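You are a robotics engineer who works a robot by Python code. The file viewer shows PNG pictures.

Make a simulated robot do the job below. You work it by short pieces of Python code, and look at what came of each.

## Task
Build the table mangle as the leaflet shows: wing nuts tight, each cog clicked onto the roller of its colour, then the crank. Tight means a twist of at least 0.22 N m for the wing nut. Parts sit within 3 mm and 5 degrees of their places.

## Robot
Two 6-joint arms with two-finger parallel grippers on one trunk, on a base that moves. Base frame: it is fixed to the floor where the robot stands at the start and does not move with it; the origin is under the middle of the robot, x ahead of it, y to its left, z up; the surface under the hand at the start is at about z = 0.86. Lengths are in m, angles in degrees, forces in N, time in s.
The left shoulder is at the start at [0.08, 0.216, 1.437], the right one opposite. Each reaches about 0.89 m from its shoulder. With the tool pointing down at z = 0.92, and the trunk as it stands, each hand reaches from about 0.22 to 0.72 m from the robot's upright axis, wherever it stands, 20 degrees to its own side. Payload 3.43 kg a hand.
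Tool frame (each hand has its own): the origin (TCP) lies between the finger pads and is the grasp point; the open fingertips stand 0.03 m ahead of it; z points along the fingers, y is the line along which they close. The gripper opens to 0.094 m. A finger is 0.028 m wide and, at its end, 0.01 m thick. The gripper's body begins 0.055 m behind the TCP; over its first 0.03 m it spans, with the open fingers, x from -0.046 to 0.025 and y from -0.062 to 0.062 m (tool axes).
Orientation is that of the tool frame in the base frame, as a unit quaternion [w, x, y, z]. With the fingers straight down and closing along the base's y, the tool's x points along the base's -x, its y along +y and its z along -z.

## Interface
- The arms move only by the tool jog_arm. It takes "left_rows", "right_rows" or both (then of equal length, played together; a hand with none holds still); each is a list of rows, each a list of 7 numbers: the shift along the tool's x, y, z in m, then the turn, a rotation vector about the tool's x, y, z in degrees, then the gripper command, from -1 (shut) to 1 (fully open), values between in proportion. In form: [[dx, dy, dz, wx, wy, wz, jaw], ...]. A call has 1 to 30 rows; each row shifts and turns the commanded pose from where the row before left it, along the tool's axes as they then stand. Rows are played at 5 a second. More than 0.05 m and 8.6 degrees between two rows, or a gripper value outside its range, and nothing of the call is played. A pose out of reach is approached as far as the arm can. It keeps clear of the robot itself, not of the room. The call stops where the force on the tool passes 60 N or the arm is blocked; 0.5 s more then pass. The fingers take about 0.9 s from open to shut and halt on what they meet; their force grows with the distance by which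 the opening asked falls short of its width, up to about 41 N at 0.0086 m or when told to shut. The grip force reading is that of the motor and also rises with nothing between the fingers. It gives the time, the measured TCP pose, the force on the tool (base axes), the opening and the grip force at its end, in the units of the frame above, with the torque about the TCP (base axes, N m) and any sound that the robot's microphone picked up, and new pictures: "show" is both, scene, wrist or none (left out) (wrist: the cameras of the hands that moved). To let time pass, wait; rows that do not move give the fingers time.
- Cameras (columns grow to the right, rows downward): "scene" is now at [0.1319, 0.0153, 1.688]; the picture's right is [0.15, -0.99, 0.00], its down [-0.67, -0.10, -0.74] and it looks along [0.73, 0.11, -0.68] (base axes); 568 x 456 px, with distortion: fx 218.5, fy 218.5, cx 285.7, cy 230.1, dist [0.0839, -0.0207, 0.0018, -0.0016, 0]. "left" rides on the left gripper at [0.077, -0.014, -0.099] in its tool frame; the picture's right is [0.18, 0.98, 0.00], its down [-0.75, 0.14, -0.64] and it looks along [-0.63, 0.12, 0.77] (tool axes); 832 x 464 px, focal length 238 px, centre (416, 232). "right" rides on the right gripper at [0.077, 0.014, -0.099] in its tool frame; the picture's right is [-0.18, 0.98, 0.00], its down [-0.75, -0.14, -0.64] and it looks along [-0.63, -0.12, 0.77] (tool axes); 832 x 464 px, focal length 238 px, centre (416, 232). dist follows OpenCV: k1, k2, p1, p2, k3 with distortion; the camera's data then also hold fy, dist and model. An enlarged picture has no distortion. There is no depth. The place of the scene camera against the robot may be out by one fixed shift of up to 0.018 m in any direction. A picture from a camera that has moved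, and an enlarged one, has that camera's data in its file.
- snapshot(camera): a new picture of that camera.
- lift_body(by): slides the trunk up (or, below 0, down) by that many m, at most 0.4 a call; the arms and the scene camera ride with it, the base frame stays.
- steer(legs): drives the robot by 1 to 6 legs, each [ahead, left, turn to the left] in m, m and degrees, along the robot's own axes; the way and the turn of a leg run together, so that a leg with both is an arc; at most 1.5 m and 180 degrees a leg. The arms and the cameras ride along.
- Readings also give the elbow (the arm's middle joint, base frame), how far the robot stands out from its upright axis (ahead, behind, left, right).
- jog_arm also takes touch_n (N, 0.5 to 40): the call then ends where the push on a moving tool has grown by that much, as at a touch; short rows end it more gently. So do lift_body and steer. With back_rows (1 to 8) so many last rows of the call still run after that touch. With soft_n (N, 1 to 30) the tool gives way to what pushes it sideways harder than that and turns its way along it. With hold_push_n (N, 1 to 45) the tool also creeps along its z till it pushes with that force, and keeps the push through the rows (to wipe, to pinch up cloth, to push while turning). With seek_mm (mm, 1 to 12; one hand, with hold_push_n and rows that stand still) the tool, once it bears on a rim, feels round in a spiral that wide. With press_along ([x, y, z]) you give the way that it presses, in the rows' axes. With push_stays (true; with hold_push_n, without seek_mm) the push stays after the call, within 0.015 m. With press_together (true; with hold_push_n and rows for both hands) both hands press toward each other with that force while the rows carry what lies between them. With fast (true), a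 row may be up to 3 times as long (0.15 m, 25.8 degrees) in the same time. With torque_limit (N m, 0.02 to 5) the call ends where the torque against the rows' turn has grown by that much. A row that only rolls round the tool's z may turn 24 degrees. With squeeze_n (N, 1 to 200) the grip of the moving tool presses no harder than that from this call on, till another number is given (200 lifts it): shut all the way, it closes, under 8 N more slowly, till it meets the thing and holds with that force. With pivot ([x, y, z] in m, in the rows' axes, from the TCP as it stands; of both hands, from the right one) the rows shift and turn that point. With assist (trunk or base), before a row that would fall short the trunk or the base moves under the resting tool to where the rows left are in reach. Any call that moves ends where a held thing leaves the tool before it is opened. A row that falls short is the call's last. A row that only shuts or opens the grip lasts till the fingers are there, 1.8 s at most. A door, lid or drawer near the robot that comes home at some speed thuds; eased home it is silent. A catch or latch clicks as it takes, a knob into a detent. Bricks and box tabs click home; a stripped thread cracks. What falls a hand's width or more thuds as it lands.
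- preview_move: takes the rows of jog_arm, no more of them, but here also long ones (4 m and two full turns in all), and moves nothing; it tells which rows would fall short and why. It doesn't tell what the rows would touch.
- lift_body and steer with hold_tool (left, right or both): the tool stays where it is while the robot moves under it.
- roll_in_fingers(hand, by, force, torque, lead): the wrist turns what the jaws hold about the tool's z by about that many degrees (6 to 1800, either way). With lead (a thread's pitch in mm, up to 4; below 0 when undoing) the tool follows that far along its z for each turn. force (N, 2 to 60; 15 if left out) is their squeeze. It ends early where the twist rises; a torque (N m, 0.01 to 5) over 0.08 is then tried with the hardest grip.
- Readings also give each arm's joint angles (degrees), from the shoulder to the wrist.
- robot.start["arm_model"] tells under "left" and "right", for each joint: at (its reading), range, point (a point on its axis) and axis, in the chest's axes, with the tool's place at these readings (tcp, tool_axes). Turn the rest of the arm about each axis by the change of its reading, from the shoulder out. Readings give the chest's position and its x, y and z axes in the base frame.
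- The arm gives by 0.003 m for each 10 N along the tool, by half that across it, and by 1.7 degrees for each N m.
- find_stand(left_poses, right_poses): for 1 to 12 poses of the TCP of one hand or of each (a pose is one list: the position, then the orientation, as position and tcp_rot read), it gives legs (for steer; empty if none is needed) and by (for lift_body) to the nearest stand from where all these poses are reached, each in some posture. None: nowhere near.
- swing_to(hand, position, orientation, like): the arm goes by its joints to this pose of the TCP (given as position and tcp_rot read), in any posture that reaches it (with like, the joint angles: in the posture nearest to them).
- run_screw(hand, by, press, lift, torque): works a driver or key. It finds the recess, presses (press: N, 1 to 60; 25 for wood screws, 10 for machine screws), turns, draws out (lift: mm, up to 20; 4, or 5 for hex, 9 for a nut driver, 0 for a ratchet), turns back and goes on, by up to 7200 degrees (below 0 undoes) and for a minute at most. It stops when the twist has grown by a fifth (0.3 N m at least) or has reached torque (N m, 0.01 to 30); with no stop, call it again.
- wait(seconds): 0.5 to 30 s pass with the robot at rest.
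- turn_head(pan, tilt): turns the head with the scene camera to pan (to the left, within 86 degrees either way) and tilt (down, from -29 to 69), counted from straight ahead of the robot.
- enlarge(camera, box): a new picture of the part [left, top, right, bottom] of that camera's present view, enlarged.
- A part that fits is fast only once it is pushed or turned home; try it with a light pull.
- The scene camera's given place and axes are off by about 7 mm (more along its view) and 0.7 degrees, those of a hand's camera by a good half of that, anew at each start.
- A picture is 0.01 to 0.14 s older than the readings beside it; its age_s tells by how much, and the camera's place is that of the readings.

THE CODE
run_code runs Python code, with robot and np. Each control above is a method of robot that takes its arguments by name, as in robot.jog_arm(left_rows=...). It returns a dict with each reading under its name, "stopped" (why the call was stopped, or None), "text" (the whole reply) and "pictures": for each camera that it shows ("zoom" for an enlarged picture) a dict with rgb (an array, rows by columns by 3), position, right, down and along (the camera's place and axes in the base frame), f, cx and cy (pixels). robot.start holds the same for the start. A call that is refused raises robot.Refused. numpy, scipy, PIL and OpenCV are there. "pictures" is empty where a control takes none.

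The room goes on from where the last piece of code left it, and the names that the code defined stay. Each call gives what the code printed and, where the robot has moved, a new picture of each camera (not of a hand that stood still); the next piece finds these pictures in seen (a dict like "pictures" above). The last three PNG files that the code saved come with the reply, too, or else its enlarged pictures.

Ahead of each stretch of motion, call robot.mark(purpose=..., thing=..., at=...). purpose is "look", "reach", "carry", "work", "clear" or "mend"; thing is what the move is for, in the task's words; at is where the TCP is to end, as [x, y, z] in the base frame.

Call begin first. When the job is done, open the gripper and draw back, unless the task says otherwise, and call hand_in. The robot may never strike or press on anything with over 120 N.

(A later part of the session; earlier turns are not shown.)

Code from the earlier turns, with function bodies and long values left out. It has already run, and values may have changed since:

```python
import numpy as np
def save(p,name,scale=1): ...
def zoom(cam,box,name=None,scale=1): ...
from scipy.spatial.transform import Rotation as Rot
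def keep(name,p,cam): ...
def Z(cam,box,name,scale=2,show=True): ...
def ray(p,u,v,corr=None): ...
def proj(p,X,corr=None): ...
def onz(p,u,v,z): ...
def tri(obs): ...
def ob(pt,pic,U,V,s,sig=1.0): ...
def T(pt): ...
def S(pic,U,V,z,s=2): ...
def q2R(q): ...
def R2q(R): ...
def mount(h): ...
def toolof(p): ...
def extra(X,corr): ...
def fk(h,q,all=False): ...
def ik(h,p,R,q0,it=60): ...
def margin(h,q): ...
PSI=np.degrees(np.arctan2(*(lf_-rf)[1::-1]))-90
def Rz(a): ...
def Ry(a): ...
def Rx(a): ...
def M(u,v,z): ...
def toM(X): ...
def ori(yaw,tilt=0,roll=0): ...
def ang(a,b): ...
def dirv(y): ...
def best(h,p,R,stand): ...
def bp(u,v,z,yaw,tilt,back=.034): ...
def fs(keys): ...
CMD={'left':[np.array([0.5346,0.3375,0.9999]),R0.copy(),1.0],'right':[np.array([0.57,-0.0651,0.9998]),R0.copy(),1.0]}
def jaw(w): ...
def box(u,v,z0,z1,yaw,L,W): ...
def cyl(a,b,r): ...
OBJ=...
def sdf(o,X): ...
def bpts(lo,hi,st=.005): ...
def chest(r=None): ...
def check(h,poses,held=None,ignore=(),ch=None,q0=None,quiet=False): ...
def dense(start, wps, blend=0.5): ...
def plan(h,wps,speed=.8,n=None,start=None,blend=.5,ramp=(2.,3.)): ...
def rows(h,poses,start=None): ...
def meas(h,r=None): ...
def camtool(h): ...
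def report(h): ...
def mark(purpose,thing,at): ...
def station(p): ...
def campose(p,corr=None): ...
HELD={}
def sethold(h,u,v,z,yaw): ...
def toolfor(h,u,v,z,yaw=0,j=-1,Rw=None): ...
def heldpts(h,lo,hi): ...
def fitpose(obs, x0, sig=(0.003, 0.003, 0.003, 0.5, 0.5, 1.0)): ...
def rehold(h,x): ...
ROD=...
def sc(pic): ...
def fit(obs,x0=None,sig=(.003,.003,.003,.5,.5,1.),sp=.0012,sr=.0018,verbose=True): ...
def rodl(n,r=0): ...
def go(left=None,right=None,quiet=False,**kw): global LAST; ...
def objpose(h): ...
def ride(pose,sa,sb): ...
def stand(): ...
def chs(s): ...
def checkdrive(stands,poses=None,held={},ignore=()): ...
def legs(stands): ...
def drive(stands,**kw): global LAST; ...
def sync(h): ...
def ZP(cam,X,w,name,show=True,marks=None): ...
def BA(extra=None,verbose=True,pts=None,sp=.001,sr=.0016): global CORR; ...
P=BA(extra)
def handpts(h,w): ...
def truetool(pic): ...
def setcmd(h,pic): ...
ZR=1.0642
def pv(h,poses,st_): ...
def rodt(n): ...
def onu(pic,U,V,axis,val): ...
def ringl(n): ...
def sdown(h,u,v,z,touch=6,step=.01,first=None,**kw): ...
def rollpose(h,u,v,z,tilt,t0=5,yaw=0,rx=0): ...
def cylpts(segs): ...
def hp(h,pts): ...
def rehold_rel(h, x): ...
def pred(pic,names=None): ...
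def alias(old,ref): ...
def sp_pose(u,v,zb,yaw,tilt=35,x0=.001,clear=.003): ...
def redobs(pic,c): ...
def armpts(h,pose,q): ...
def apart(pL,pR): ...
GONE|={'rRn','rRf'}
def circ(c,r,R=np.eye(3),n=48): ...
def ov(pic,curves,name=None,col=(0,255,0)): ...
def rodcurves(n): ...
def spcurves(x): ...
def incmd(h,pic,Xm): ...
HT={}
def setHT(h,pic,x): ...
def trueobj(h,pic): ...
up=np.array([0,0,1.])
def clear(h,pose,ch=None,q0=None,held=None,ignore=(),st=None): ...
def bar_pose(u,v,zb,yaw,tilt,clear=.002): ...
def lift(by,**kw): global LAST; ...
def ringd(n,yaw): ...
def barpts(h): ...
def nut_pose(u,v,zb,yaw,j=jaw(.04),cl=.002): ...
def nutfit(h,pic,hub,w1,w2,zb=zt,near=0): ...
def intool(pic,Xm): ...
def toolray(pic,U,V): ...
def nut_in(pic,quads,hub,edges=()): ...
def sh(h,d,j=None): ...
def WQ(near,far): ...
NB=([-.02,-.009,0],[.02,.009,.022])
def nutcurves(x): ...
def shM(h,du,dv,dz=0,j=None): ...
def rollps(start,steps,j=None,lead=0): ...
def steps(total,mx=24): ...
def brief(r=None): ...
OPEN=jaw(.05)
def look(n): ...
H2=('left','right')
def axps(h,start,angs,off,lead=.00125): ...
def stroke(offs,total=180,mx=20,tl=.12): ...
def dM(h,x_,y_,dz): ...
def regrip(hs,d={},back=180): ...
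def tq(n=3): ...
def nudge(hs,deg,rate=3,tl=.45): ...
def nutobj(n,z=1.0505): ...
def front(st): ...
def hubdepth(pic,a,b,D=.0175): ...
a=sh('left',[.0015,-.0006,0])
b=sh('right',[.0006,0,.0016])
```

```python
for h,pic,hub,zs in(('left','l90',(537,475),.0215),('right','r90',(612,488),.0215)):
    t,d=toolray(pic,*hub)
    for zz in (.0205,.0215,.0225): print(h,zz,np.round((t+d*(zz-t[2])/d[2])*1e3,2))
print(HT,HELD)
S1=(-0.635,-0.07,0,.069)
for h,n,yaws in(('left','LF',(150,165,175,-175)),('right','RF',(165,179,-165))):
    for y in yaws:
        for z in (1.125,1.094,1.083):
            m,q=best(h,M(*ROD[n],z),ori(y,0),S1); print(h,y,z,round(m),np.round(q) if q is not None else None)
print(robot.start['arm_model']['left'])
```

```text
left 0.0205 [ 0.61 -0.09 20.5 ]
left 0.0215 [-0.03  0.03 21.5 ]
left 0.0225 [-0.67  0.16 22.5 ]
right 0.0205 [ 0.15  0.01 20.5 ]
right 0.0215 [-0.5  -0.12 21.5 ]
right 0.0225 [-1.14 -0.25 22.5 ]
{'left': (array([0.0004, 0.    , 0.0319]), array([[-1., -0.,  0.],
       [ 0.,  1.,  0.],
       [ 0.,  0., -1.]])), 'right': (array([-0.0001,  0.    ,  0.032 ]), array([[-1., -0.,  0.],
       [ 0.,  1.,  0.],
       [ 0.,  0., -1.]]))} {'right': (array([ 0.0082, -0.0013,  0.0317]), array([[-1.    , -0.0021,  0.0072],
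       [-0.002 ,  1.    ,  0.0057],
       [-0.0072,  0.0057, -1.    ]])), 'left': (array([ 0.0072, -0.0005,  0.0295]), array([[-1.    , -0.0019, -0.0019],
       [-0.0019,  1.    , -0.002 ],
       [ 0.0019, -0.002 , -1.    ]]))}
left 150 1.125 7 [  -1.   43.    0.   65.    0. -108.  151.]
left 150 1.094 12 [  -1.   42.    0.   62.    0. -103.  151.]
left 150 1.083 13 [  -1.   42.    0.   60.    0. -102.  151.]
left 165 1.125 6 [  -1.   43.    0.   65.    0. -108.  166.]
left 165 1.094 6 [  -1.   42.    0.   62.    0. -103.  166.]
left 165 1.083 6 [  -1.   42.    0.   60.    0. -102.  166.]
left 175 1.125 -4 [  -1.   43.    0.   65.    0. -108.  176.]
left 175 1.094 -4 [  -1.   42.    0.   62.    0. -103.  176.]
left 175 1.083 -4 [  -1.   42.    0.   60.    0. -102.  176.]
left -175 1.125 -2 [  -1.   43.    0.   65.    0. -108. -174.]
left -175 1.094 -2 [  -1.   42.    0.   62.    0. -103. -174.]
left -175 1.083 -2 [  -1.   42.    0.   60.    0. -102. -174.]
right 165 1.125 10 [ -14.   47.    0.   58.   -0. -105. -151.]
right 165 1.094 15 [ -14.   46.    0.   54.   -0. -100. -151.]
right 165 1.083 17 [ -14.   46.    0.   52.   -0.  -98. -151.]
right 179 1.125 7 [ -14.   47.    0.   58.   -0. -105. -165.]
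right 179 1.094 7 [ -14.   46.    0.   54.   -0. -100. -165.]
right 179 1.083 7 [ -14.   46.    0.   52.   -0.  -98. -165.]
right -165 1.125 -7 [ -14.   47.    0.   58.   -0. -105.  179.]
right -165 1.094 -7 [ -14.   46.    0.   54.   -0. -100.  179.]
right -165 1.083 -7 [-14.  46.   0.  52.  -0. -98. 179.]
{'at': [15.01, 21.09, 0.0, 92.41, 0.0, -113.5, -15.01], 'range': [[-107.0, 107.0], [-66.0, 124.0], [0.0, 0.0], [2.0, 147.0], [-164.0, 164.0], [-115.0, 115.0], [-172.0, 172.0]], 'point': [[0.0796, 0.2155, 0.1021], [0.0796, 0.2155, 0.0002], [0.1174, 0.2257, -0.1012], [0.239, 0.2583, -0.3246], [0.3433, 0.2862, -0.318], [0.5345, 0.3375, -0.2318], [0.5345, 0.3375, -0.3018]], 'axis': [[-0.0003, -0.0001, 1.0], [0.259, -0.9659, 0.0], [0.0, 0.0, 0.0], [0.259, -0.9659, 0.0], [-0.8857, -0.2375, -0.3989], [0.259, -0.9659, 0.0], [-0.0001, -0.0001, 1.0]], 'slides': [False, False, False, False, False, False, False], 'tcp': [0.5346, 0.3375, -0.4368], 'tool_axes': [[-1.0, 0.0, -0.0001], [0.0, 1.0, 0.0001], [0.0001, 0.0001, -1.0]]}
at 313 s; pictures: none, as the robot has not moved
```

```python
HT['left']=(np.array([0.0,0,.0321]),ori(0,0).T@Rz(PSI)); HT['right']=(np.array([-.0005,0,.0322]),ori(0,0).T@Rz(PSI))
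for h in H2: HELD[h]=(HT[h][0].copy(),HT[h][1].copy())
for k in('wn2','wn4'): OBJ.pop(k,None); GONE.add(k) if isinstance(GONE,set) else GONE.append(k)
s0=stand(); sUp=(s0[0],s0[1],s0[2],.069); dz=.069-s0[3]
TG={'left':(M(*ROD['LF'],1.112),ori(163,0),-1.),'right':(M(*ROD['RF'],1.112),ori(177,0),-1.)}
def windplan(h,start,goal,dyaw,n,via):
    t=(np.arange(n)+.5); v=np.minimum(1,np.minimum(t/2,(n-t)/2.5)); s=np.cumsum(v)/v.sum(); ps=[]
    for x in s:
        p=(1-x)**2*start[0]+2*x*(1-x)*via+x*x*goal[0]
        ps.append((p,Rz(dyaw*x)@start[1],-1.))
    ps[-1]=(goal[0],goal[1],-1.); return ps
PL={}
for h in H2:
    st=(CMD[h][0]+up*dz,CMD[h][1],-1.); g=ride(TG[h],S1,sUp)
    dy=Rot.from_matrix(g[1]@st[1].T).as_rotvec()[2]; dy=np.degrees(dy)%360
    via=st[0].copy(); via[2]=g[0][2]+.03
    if h=='right': via=via*.7+g[0]*.3
    PL[h]=windplan(h,st,g,dy,19,via); print(h,dy,toM(g[0]))
    check(h,PL[h],held=heldpts(h,*NB),ch=chs(sUp))
    rr=np.array(rows(h,PL[h],st)); print(np.abs(rr[:,5]).max(),np.linalg.norm(rr[:,:3],axis=1).max())
for h,n in(('left','LF'),('right','RF')):
    print(h,[clear(h,(M(*ROD[n],1.0505+.032),ori(y,0),OPEN),st=S1,ignore=('beam','barL','barR','rodLF','rodRF')) for y in range(-150,170,30)])
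```

```text
left 322.7731700068106 [0.0464 0.2837 1.112 ]
left rows 19 min margin (8, 15, [-5.0, 42.0, 0.0, 65.0, 0.0, -107.0, 133.0]) end q [-1.0, 42.0, 0.0, 64.0, 0.0, -106.0, 164.0] | near: {}
19.21268869088164 0.02504531996305363
right 250.69791607546983 [0.1694 0.0321 1.112 ]
right rows 19 min margin (4, 12, [4.0, 37.0, 0.0, 75.0, -0.0, -111.0, -109.0]) end q [-14.0, 46.0, 0.0, 57.0, -0.0, -103.0, -163.0] | near: {}
14.922495004492276 0.03999219746387101
left [(13, 22, 'fing-nLN'), (13, 3, 'fing-nLN'), (13, 2, 'fing-nLN'), (13, 2, 'fing-nLN'), (13, 21, 'fing-nLN'), (13, 25, 'fing-sp4'), (13, 22, 'fing-nLN'), (13, 3, 'fing-nLN'), (13, 2, 'fing-nLN'), (13, 2, 'fing-nLN'), (13, 21, 'fing-nLN')]
right [(8, 22, 'fing-nRN'), (17, 3, 'fing-nRN'), (17, 2, 'fing-nRN'), (17, 2, 'fing-nRN'), (17, 21, 'fing-nRN'), (17, 25, 'fing-sp2'), (17, 22, 'fing-nRN'), (17, 3, 'fing-nRN'), (17, 2, 'fing-nRN'), (17, 2, 'fing-nRN'), (17, 21, 'fing-nRN')]
at 313 s; pictures: none, as the robot has not moved
```

```python
mark('carry','wing nuts',TG['right'][0])
r=lift(dz)
for h in H2:
    st=tuple(CMD[h]); g=ride(TG[h],S1,stand()); dy=np.degrees(Rot.from_matrix(g[1]@st[1].T).as_rotvec()[2])%360
    via=st[0].copy(); via[2]=g[0][2]+.03
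    if h=='right': via=via*.7+g[0]*.3+Rz(PSI)@np.array([.02,0,0])
    PL[h]=windplan(h,st,g,dy,19,via); check(h,PL[h],held=heldpts(h,*NB))
apart(PL['left'],PL['right'])
```

```text
lift 0.1272000000000002 None 314.7
left M [0.1325 0.0722 1.0199] read-cmd [ 3.6 -0.8 -0.4] cam-cmd [ 2.  -0.7 -0.1] rot [0.   0.29 0.26] F [0.9, -0.2, -0.1] T [-0.01, -0.03, 0.0] w 0.0167 41.1 q [-22.2, 53.8, 0.0, 25.2, 0.0, -79.3, -137.3]
right M [ 0.3122 -0.4512  1.019 ] read-cmd [ 7.1 -1.4 -0.4] cam-cmd [ 8.4 -0.6  0.8] rot [0.13 0.06 0.26] F [1.0, 0.6, -0.7] T [-0.04, 0.0, -0.04] w 0.0163 40.5 q [34.9, 50.2, 0.0, 32.4, 0.1, -82.7, 38.5]
left rows 19 min margin (8, 15, [-5.0, 42.0, 0.0, 65.0, 0.0, -107.0, 133.0]) end q [-1.0, 42.0, 0.0, 64.0, 0.0, -106.0, 164.0] | near: {}
right rows 19 min margin (5, 13, [0.0, 39.0, 0.0, 71.0, -0.0, -110.0, -121.0]) end q [-14.0, 46.0, 0.0, 57.0, -0.0, -103.0, -163.0] | near: {}
apart mm [352, 345, 337, 330, 323, 318, 313, 302, 298, 265, 234, 210, 182, 164, 159, 178, 175, 173, 170]
at 315 s; pictures: scene, right, left
```

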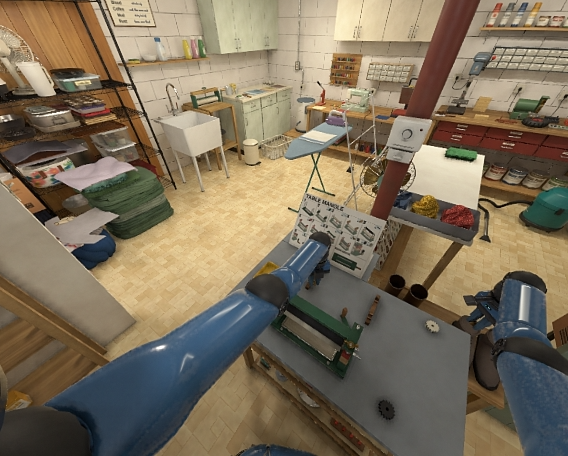

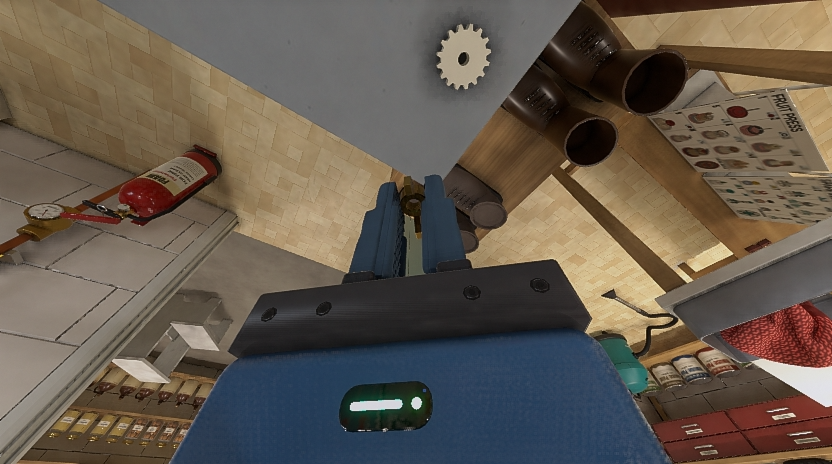

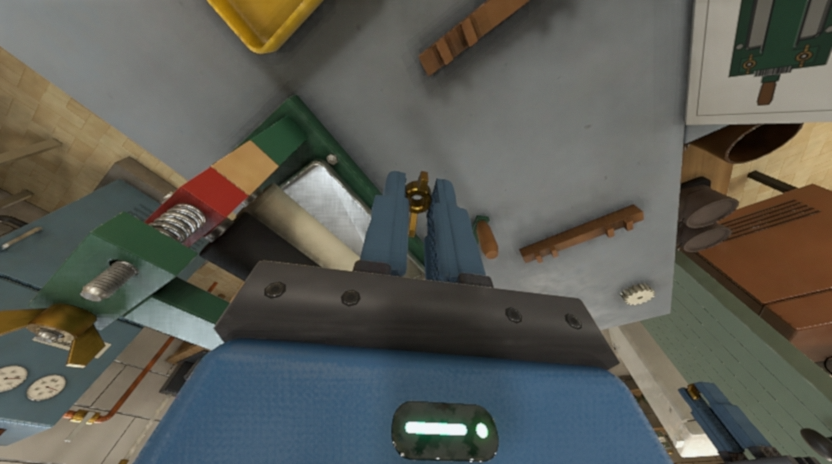

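```python
r=go(left=PL['left'],right=PL['right'],fast=True)
if not r['stopped']:
    checkdrive([S1],held={h:heldpts(h,*NB) for h in H2}); print(legs([S1]),[round(front(np.array(stand())*(1-t)+np.array(S1)*t),3) for t in (0,.25,.5,1)])
```

```text
left M [0.0494 0.2838 1.1121] read-cmd [ 2.4 -2.7  0.3] cam-cmd [ 2.1 -0.7  0.7] rot [0.15 0.17 0.15] F [-0.1, -0.3, 0.1] T [0.02, 0.02, 0.02] w 0.0167 40.9 q [-0.8, 43.1, 0.0, 62.9, -0.2, -105.9, 164.0]
right M [0.1722 0.033  1.1128] read-cmd [2.8 1.2 1. ] cam-cmd [2.2 0.3 1.4] rot [0.11 0.24 0.67] F [-0.1, 0.2, 0.5] T [0.01, -0.01, -0.02] w 0.0163 41.1 q [-13.9, 47.1, 0.0, 55.3, 0.1, -102.5, -163.7]
t 319.0 chest [0.2009, 0.1334, 1.5051]
drive left {('fing', 'rodLF'): 17, ('held', 'rodLF'): 15, ('held', 'barL'): 30, ('held', 'nLN'): 24, ('fing', 'nLN'): 30}
drive right {('fing', 'rodRF'): 17, ('held', 'rodRF'): 15, ('held', 'barR'): 30, ('held', 'beam'): 30, ('held', 'nRN'): 25}
[[-0.143498913700217, 0.1648378164678905, -26.006972964801903]] [np.float64(-0.116), np.float64(-0.177), np.float64(-0.241), np.float64(-0.375)]
at 319 s; pictures: scene, right, left
```

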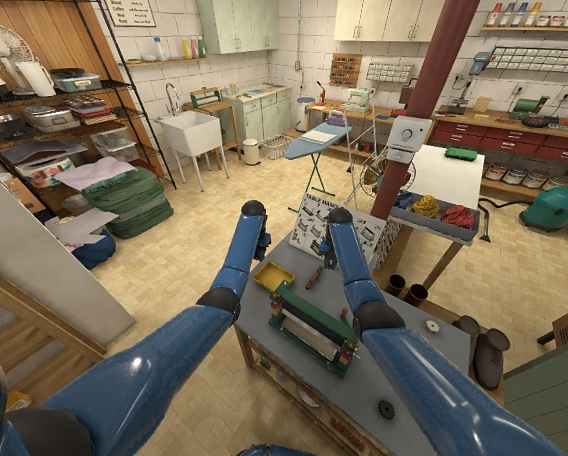

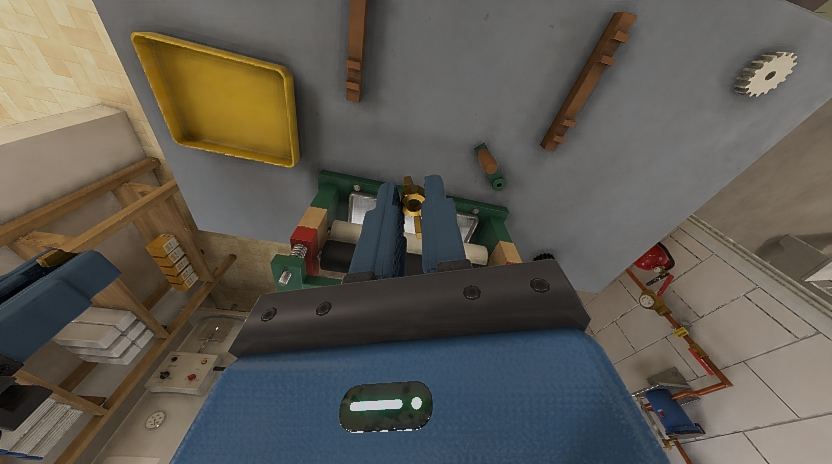

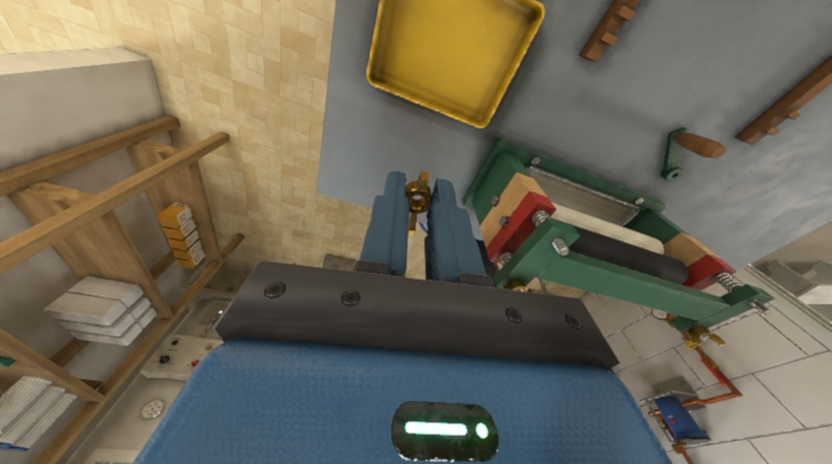

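```python
r=drive([S1])
Z('left',[340,110,500,200],'l91',1.5); Z('right',[335,110,495,200],'r91',1.5); pred('l91'); pred('r91')
```

```text
stopped None stand [-0.6328 -0.0683 -0.791   0.0689] [0.0398, 0.2784, -6.7] t 321.5
left M [0.0388 0.1312 1.1113] read-cmd [ 3.6 -2.6  0.4] cam-cmd [ 2.  -2.  -0.6] rot [ 0.02 -0.12  0.13] F [-0.4, -0.3, 0.0] T [-0.02, -0.01, -0.02] w 0.0167 41.3 q [-0.8, 43.0, 0.0, 62.9, -0.1, -105.9, 163.9]
right M [ 0.0354 -0.1476  1.1137] read-cmd [4.1 0.4 1. ] cam-cmd [ 2.4 -0.7  1.8] rot [ 0.06 -0.09  0.64] F [0.6, -0.3, -0.5] T [-0.02, -0.04, -0.02] w 0.0163 41.1 q [-14.0, 47.0, 0.0, 55.6, 0.0, -102.6, -163.5]
l91 {'boltNL': (817, 499), 'rodLFt': (507, 631), 'rLc': (401, 293), 'jLf': (687, 676), 'cLo': (333, 454)}
r91 {'boltNR': (499, 555), 'spot': (882, 660), 'rodRFt': (545, 617), 'rRc': (637, 250), 'rRc2': (435, 302), 'cRi': (365, 463), 'boltFR': (329, 22)}
at 322 s; pictures: scene, right, left, l91.png, r91.png
```

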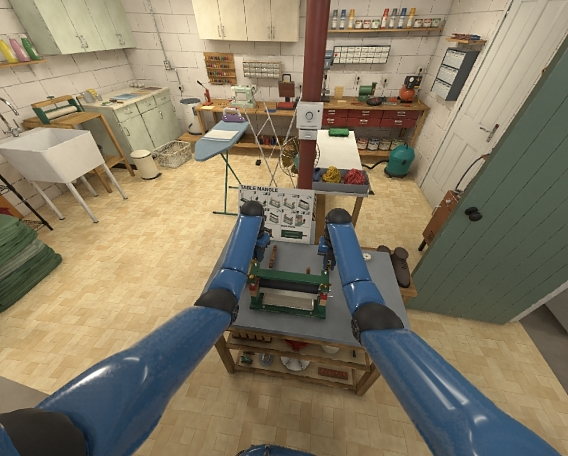

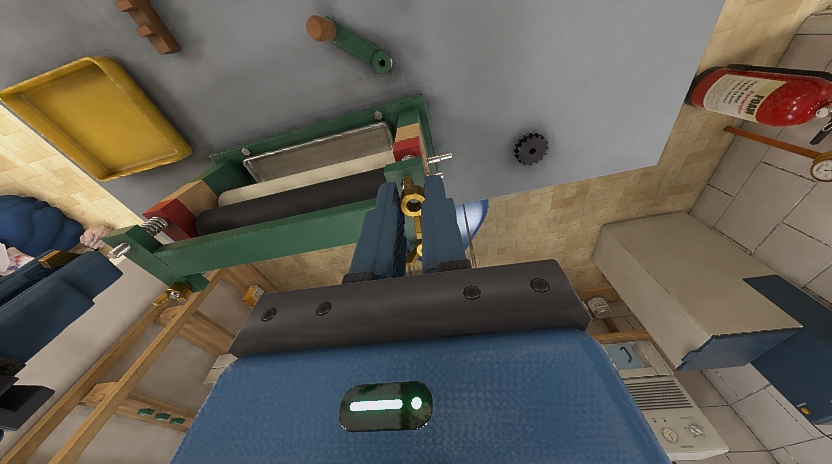

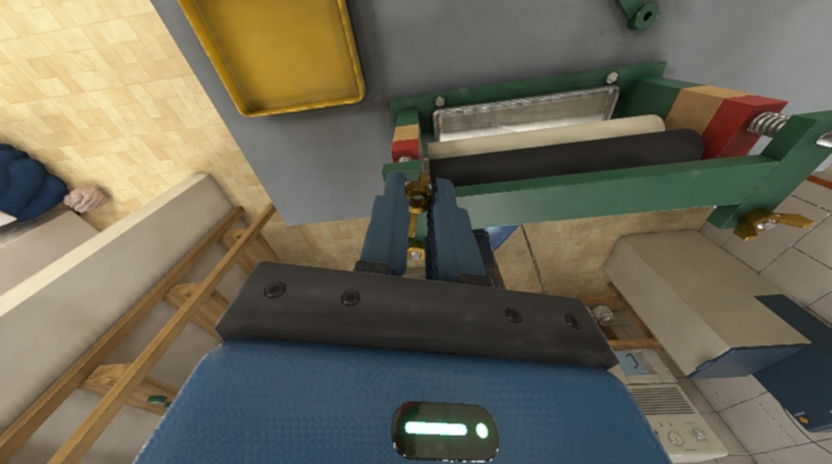

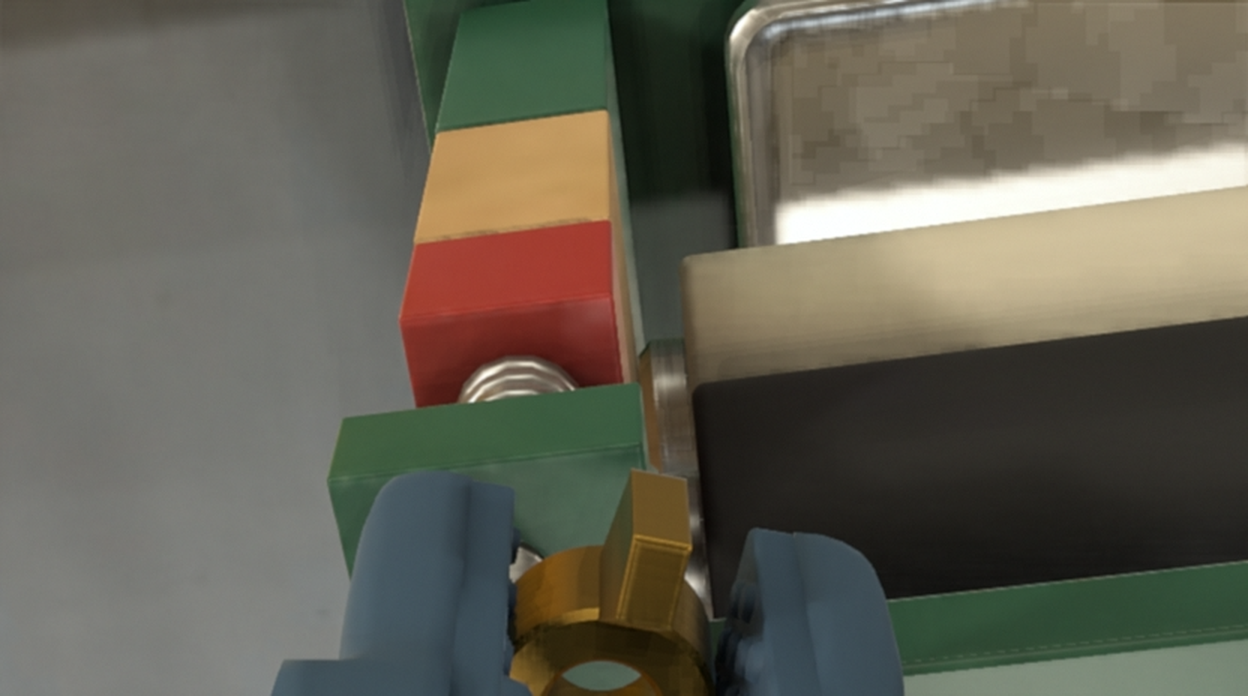

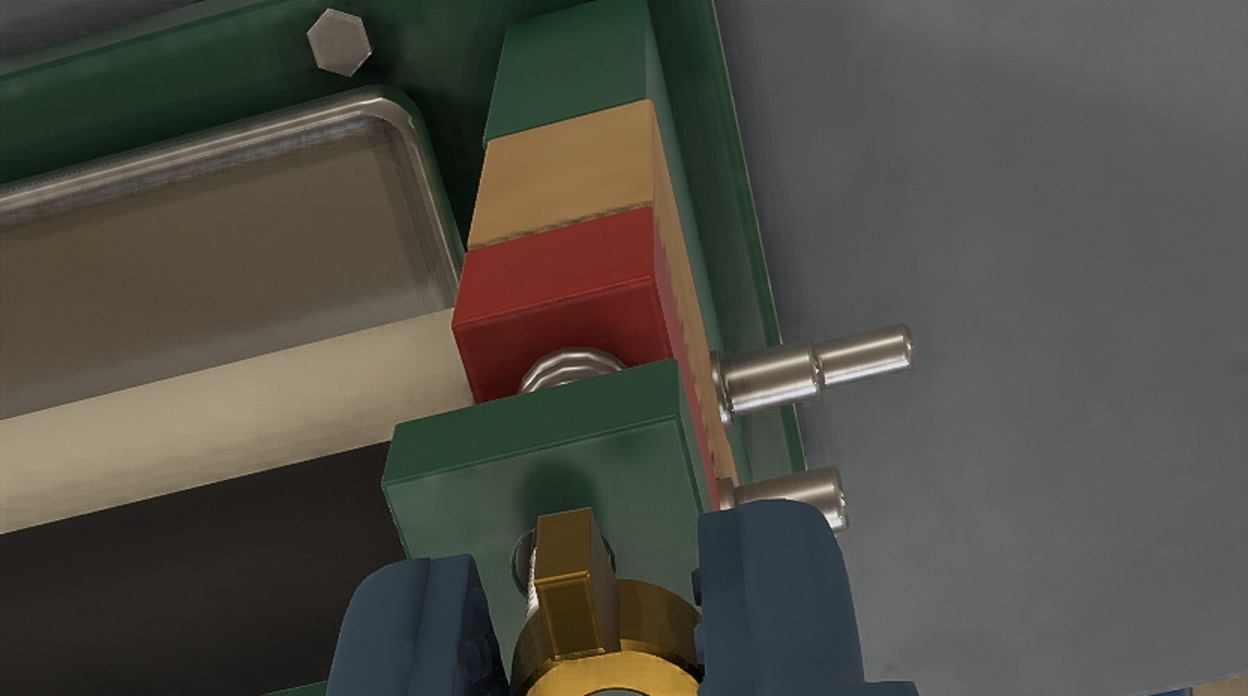

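```python
Z('left',[400,40,660,185],'l92',1.5); Z('left',[370,222,470,278],'l93',1.5); Z('right',[90,135,330,269],'r92',1.5)
pred('l92');pred('l93');pred('r92')
for n in('LN','RN'): P['t'+n]=M(*ROD[n],ZR)
pred('l93',['tLN'])
```

```text
l92 {'boltNR': (894, 568), 'spot': (1020, 676), 'boltNL': (216, 646), 'boltFL': (198, 281), 'boltFR': (1037, 165)}
l93 {'rodLNt': (586, 416), 'jLn': (779, 117)}
r92 {'boltNL': (1008, 375), 'boltFL': (792, 74), 'rodLFt': (85, 615), 'rLc': (239, 397), 'jLf': (296, 607), 'cLo': (15, 527)}
l93 {'tLN': (584, 426)}
at 322 s; pictures: l92.png, l93.png, r92.png
```

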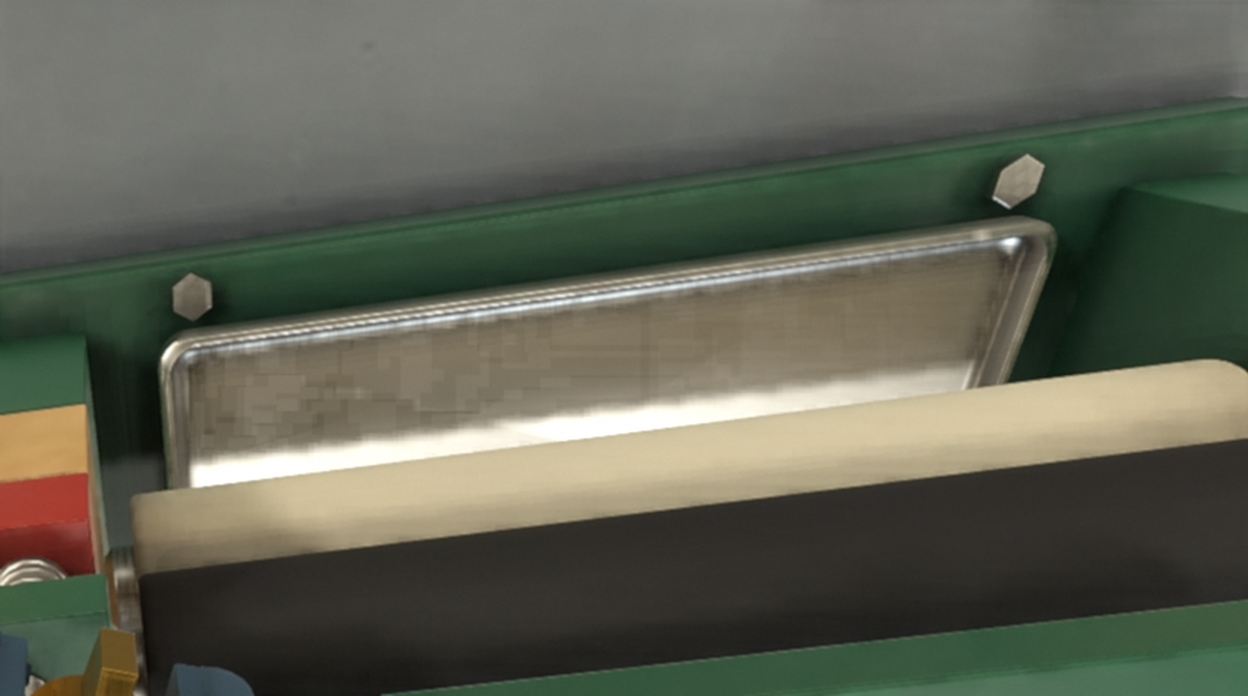

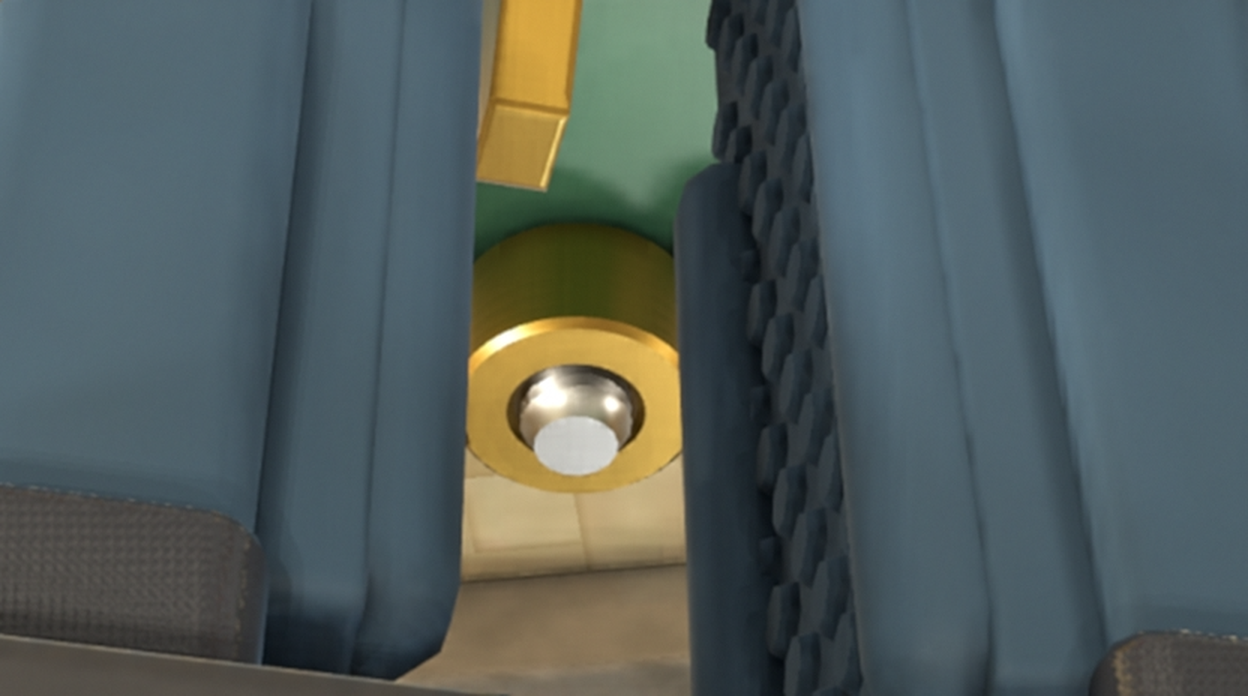

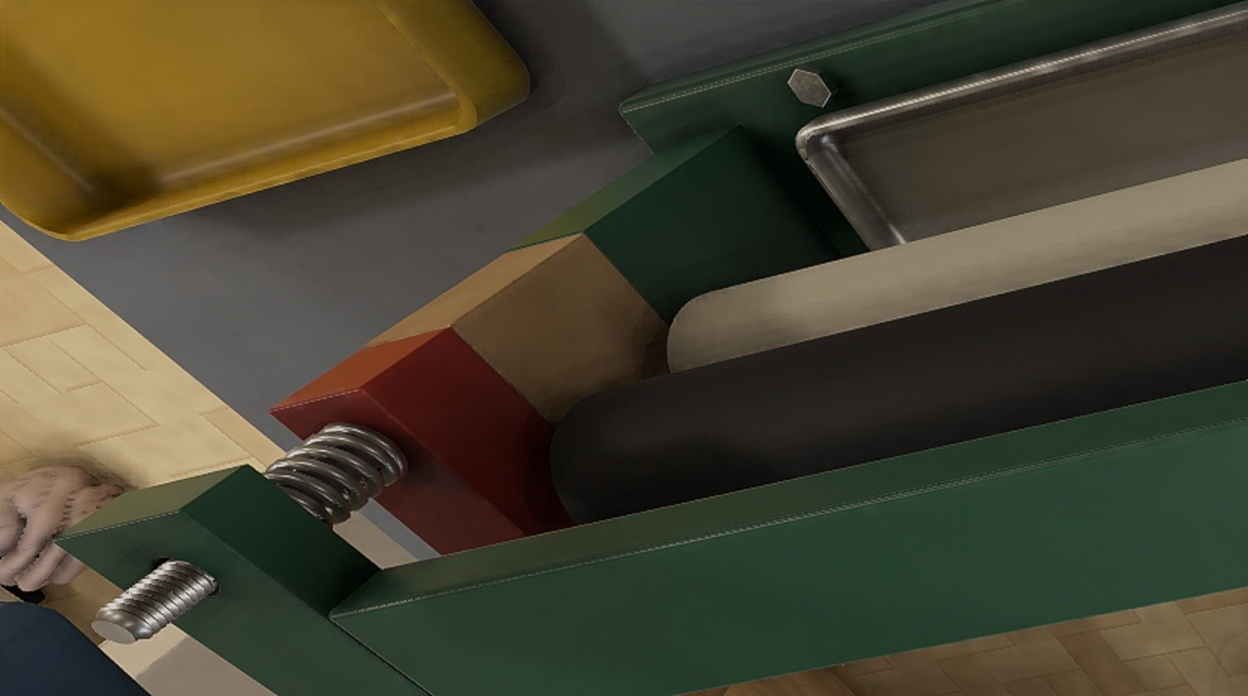

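```python
Z('right',[370,222,470,278],'r93',1.5); pred('r93',['tRN']); Z('left',[700,90,832,250],'l94',1.5)
P['tLF']=M(*ROD['LF'],ZR);P['tRF']=M(*ROD['RF'],ZR); pred('l94',['tRN','tRF','cRi','jRf'])
```

```text
r93 {'tRN': (678, 368)}
l94 {'tRN': (1008, 588), 'cRi': (1234, 115), 'jRf': (1058, 301)}
at 322 s; pictures: r93.png, l94.png
```

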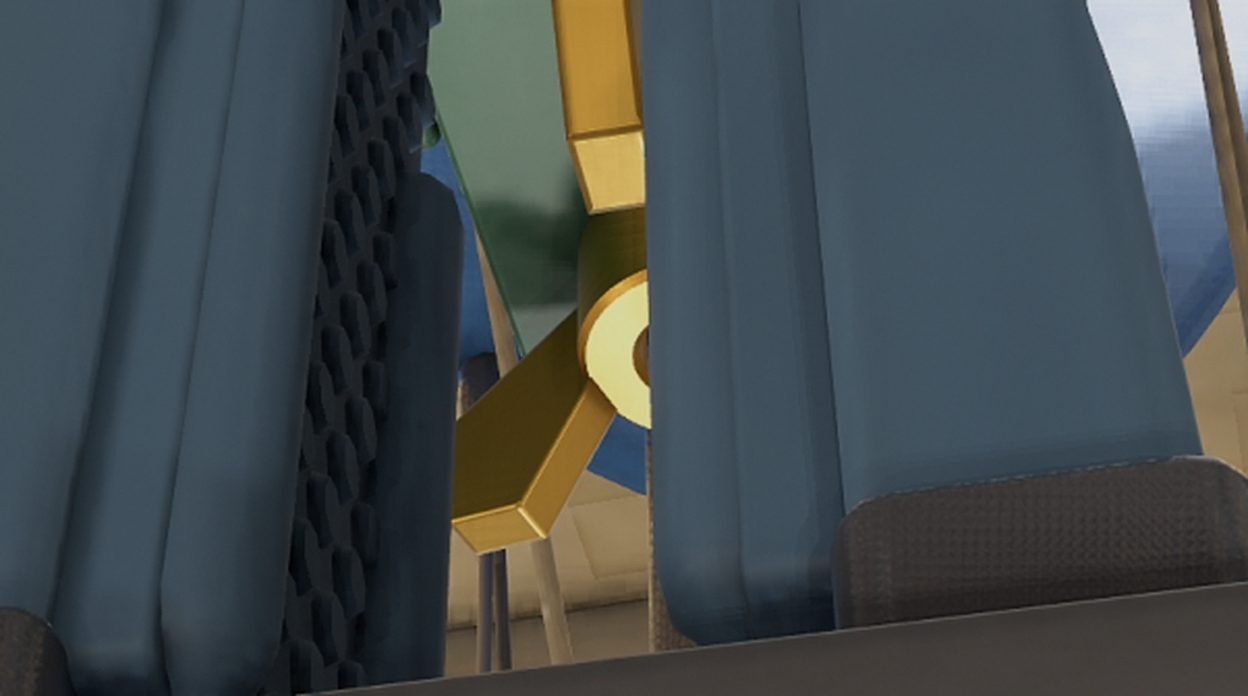

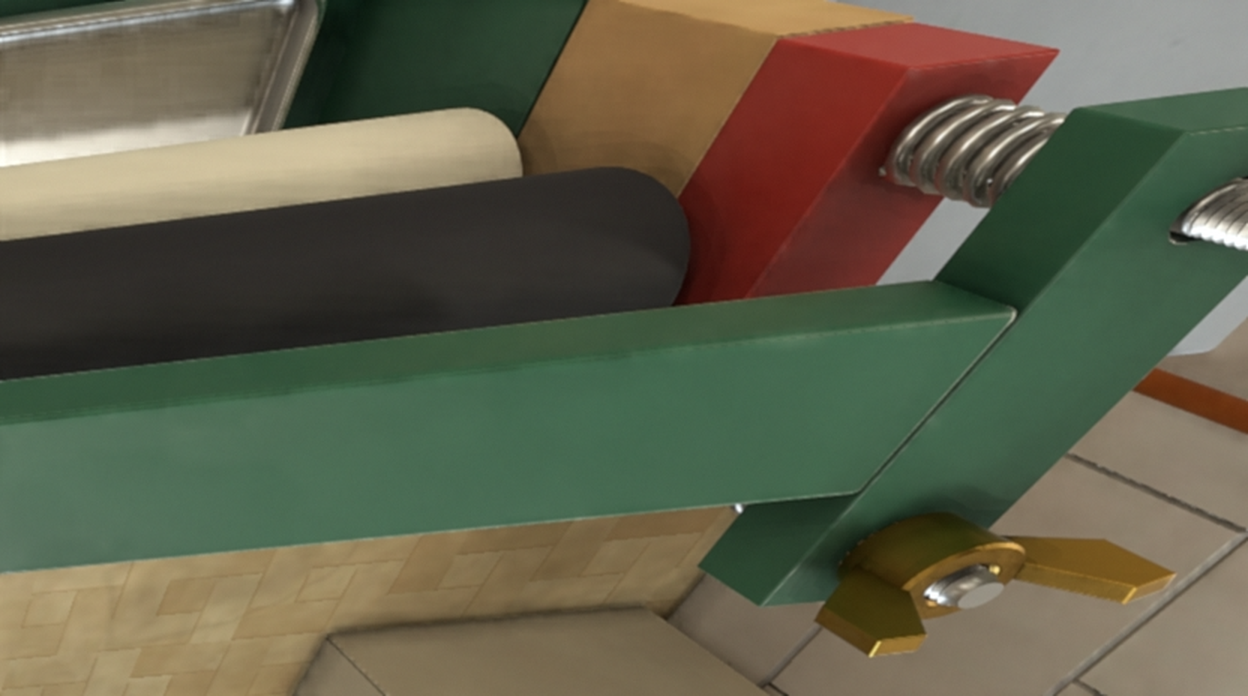

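```python
obs=[('P','boltFL','l92',193,297),('P','boltFR','l92',1019,180),('P','tLN','l93',577,446),('P','tRN','l94',980,595,.4),('P','jRf','l94',1016,316,.4),('P','cRi','l94',1184,131,.4),('P','cLo','l91',329,483,.3),
 ('P','boltFR','r91',339,42),('P','cRi','r91',381,487,.3),('P','boltFL','r92',810,88),('P','tLF','r92',113,631,.3),('P','jLf','r92',329,617,.4),('P','cLo','r92',54,543,.4)]
x=fit(obs,sp=.005,sr=.003)
for h,pic,n in(('left','l91','LF'),('right','r91','RF')):
    o=trueobj(h,pic); print(h,np.round(o,4),'err mm',np.round((np.array(ROD[n])-o[:2])*1e3,2),'cmd',toM(CMD[h][0]))
```

```text
pose [0. 0. 0. 0. 0. 0.] sd [3. 3. 3.] [0.5 0.5 1. ]
 res [ 0.7  0.4  0.1 -0.8  0.3  0.2  0.4  1.3 -1.2  0.1  0.6 -0.9 -0.6  0.  -0.9  0.2  0.1 -0.1  0.8 -1.1 -0.6  1.  -0.2 -0.6  0.7  0.8]
  left [ 3.2 -1.5  1.9] [-0.09 -0.07 -0.16]
  right [ 2.9 -0.5  1.4] [ 0.04 -0.08 -0.3 ]
left [  0.0424   0.13     1.081   -0.0155   0.206  162.1823] err mm [-10.8   10.38] cmd [0.0366 0.1329 1.1119]
right [  0.0381  -0.1472   1.0828  -0.1314   0.1553 176.5572] err mm [-6.37  7.49] cmd [ 0.0328 -0.1471  1.1119]
at 322 s; pictures: none, as the robot has not moved
```

```python
K={}
for h,pic,n in(('left','l91','LF'),('right','r91','RF')):
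    o=trueobj(h,pic); d=np.r_[np.array(ROD[n])-o[:2],ZR+.0035-o[2]]
    g=shM(h,*d); K[h]=plan(h,[(g[0]+up*.006,g[1],-1),g],n=4)
mark('carry','wing nuts',K['right'][-1][0])
r=go(**K)
Z('left',[360,80,640,236],'l95',1.5); Z('right',[335,110,495,200],'r95',1.5);Z('left',[360,160,500,280],'l96',1.5)
pred('l95');pred('r95');pred('l96')
```

```text
left M [0.0306 0.1406 1.0987] read-cmd [ 4.  -3.6 -1.3] cam-cmd [ 4.5 -3.2  0.1] rot [ 0.13 -0.05  0.21] F [1.1, 0.3, -0.4] T [-0.04, 0.0, 0.03] w 0.0167 41.2 q [0.2, 40.4, 0.0, 65.4, -0.1, -105.7, 162.9]
right M [ 0.0297 -0.1404  1.0986] read-cmd [4.  0.1 0.9] cam-cmd [ 3.1 -1.1  1.8] rot [-0.03 -0.01  0.38] F [0.0, -0.3, 0.4] T [0.02, -0.01, -0.02] w 0.0163 40.5 q [-14.8, 45.6, 0.0, 55.4, 0.0, -101.0, -162.7]
t 322.9 chest [0.0438, 0.2796, 1.5051]
l95 {'boltNR': (1075, 337), 'spot': (1188, 443), 'boltNL': (412, 412), 'boltFL': (403, 52), 'rodLFt': (254, 486), 'rLc': (178, 276), 'jLf': (362, 516), 'jLn': (376, 680), 'cLo': (143, 373), 'tLF': (256, 489)}
r95 {'boltNR': (521, 558), 'spot': (918, 665), 'rodRFt': (600, 632), 'rRc': (689, 229), 'rRc2': (469, 287), 'cRi': (400, 462), 'tRF': (603, 631)}
l96 {'boltNL': (754, 72), 'rodLFt': (549, 168), 'rodLNt': (609, 572), 'jLf': (689, 206), 'jLn': (707, 421), 'cLo': (404, 21), 'tLN': (608, 577), 'tLF': (551, 171)}
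at 323 s; pictures: scene, right, left, l95.png, r95.png, l96.png
```

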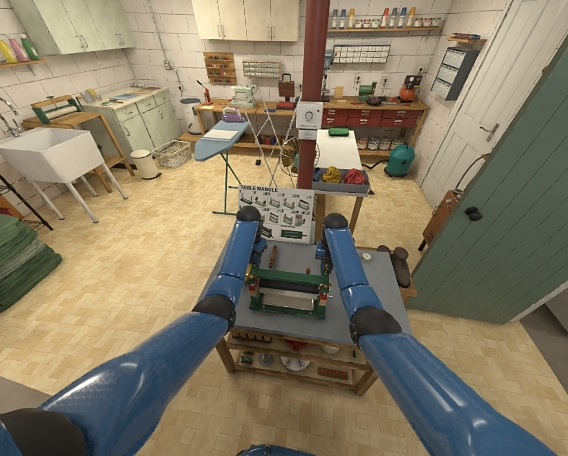

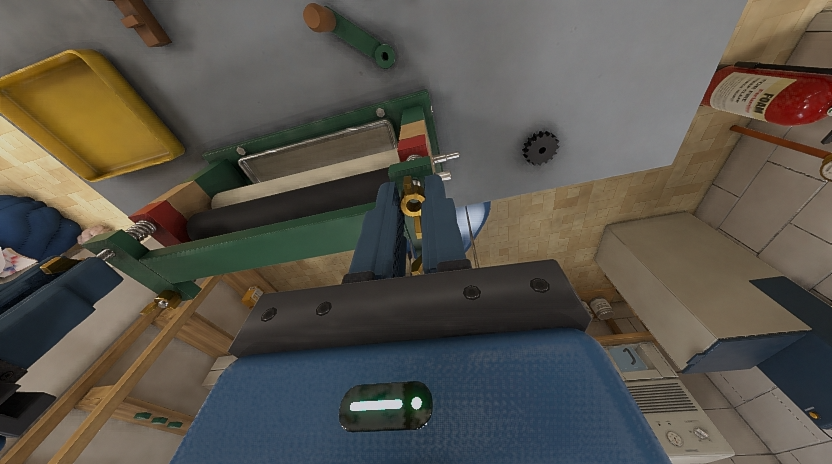

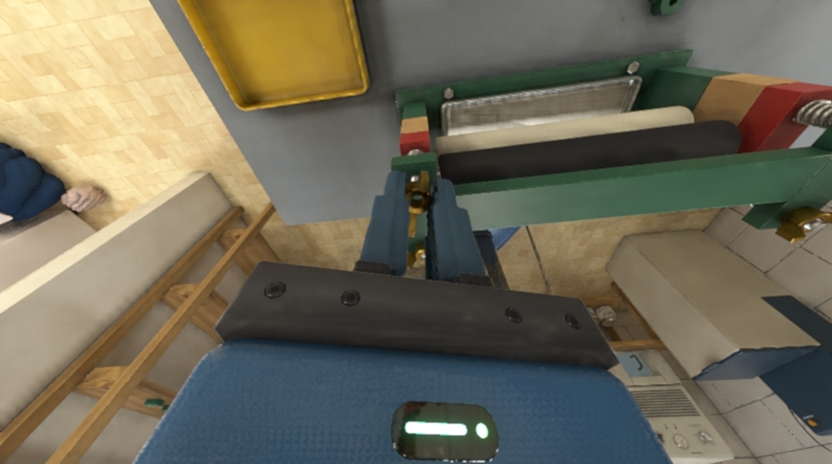

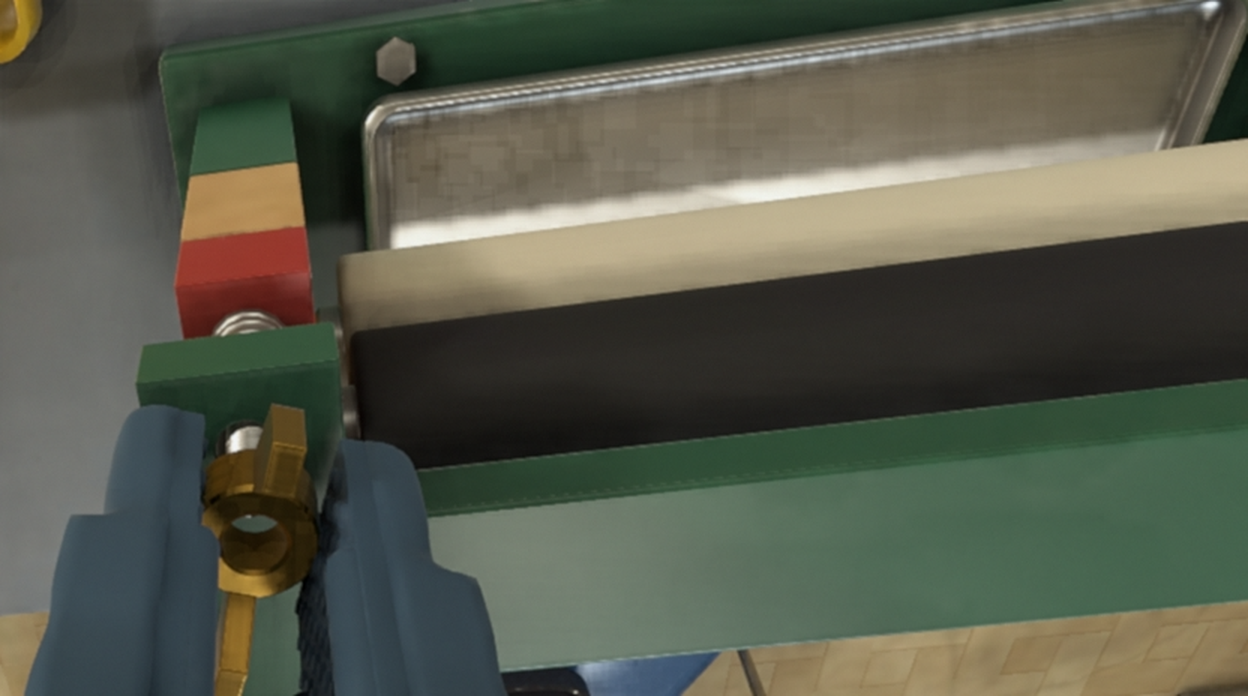

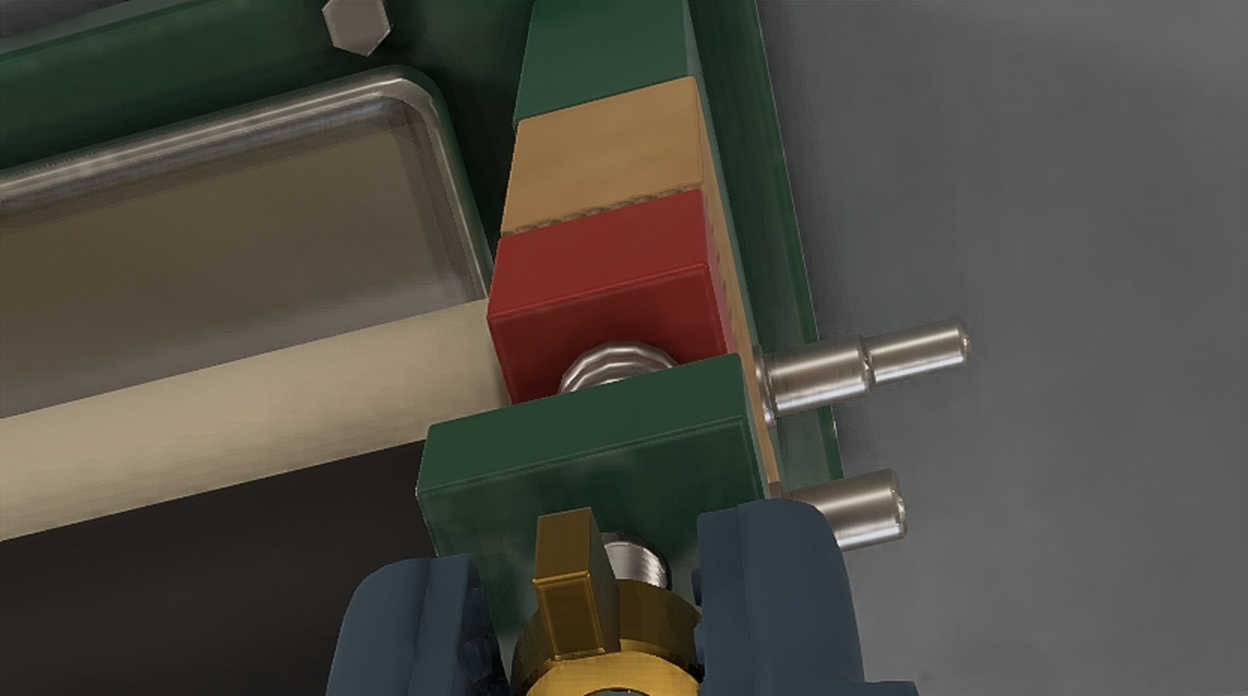

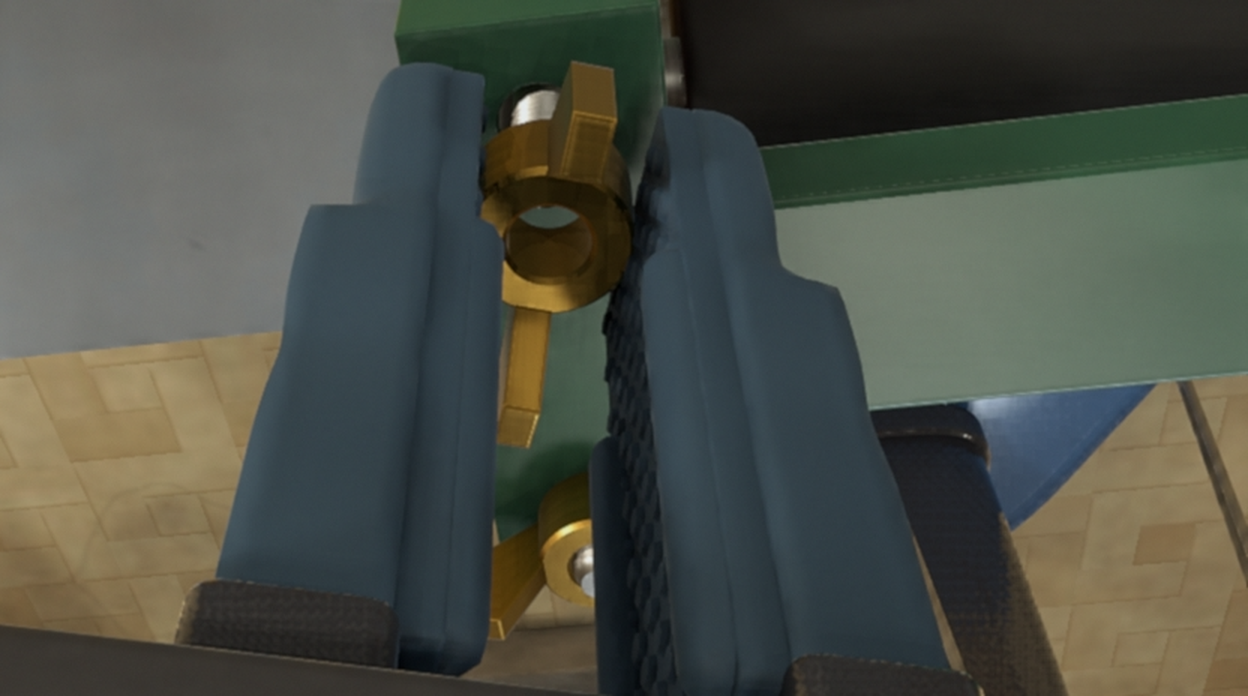

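```python
Z('left',[600,50,832,250],'l97',1.5); Z('right',[60,140,300,320],'r97',1.5)
pred('l97');pred('r97')
```

```text
l97 {'cogB': (988, 299), 'bar1': (1111, 358), 'boltNR': (445, 368), 'barc': (1109, 323), 'spot': (533, 450), 'rodRNt': (1218, 617), 'rRc2': (1164, 143), 'jRn': (1110, 523), 'boltFR': (569, 55), 'tRN': (1215, 615)}
r97 {'boltNL': (1019, 268), 'boltFL': (847, 34), 'rodLFt': (270, 470), 'rodLNt': (541, 635), 'rLc': (402, 292), 'jLf': (444, 461), 'jLn': (577, 551), 'cLo': (215, 399), 'tLN': (537, 638), 'tLF': (264, 473)}
at 323 s; pictures: l97.png, r97.png
```

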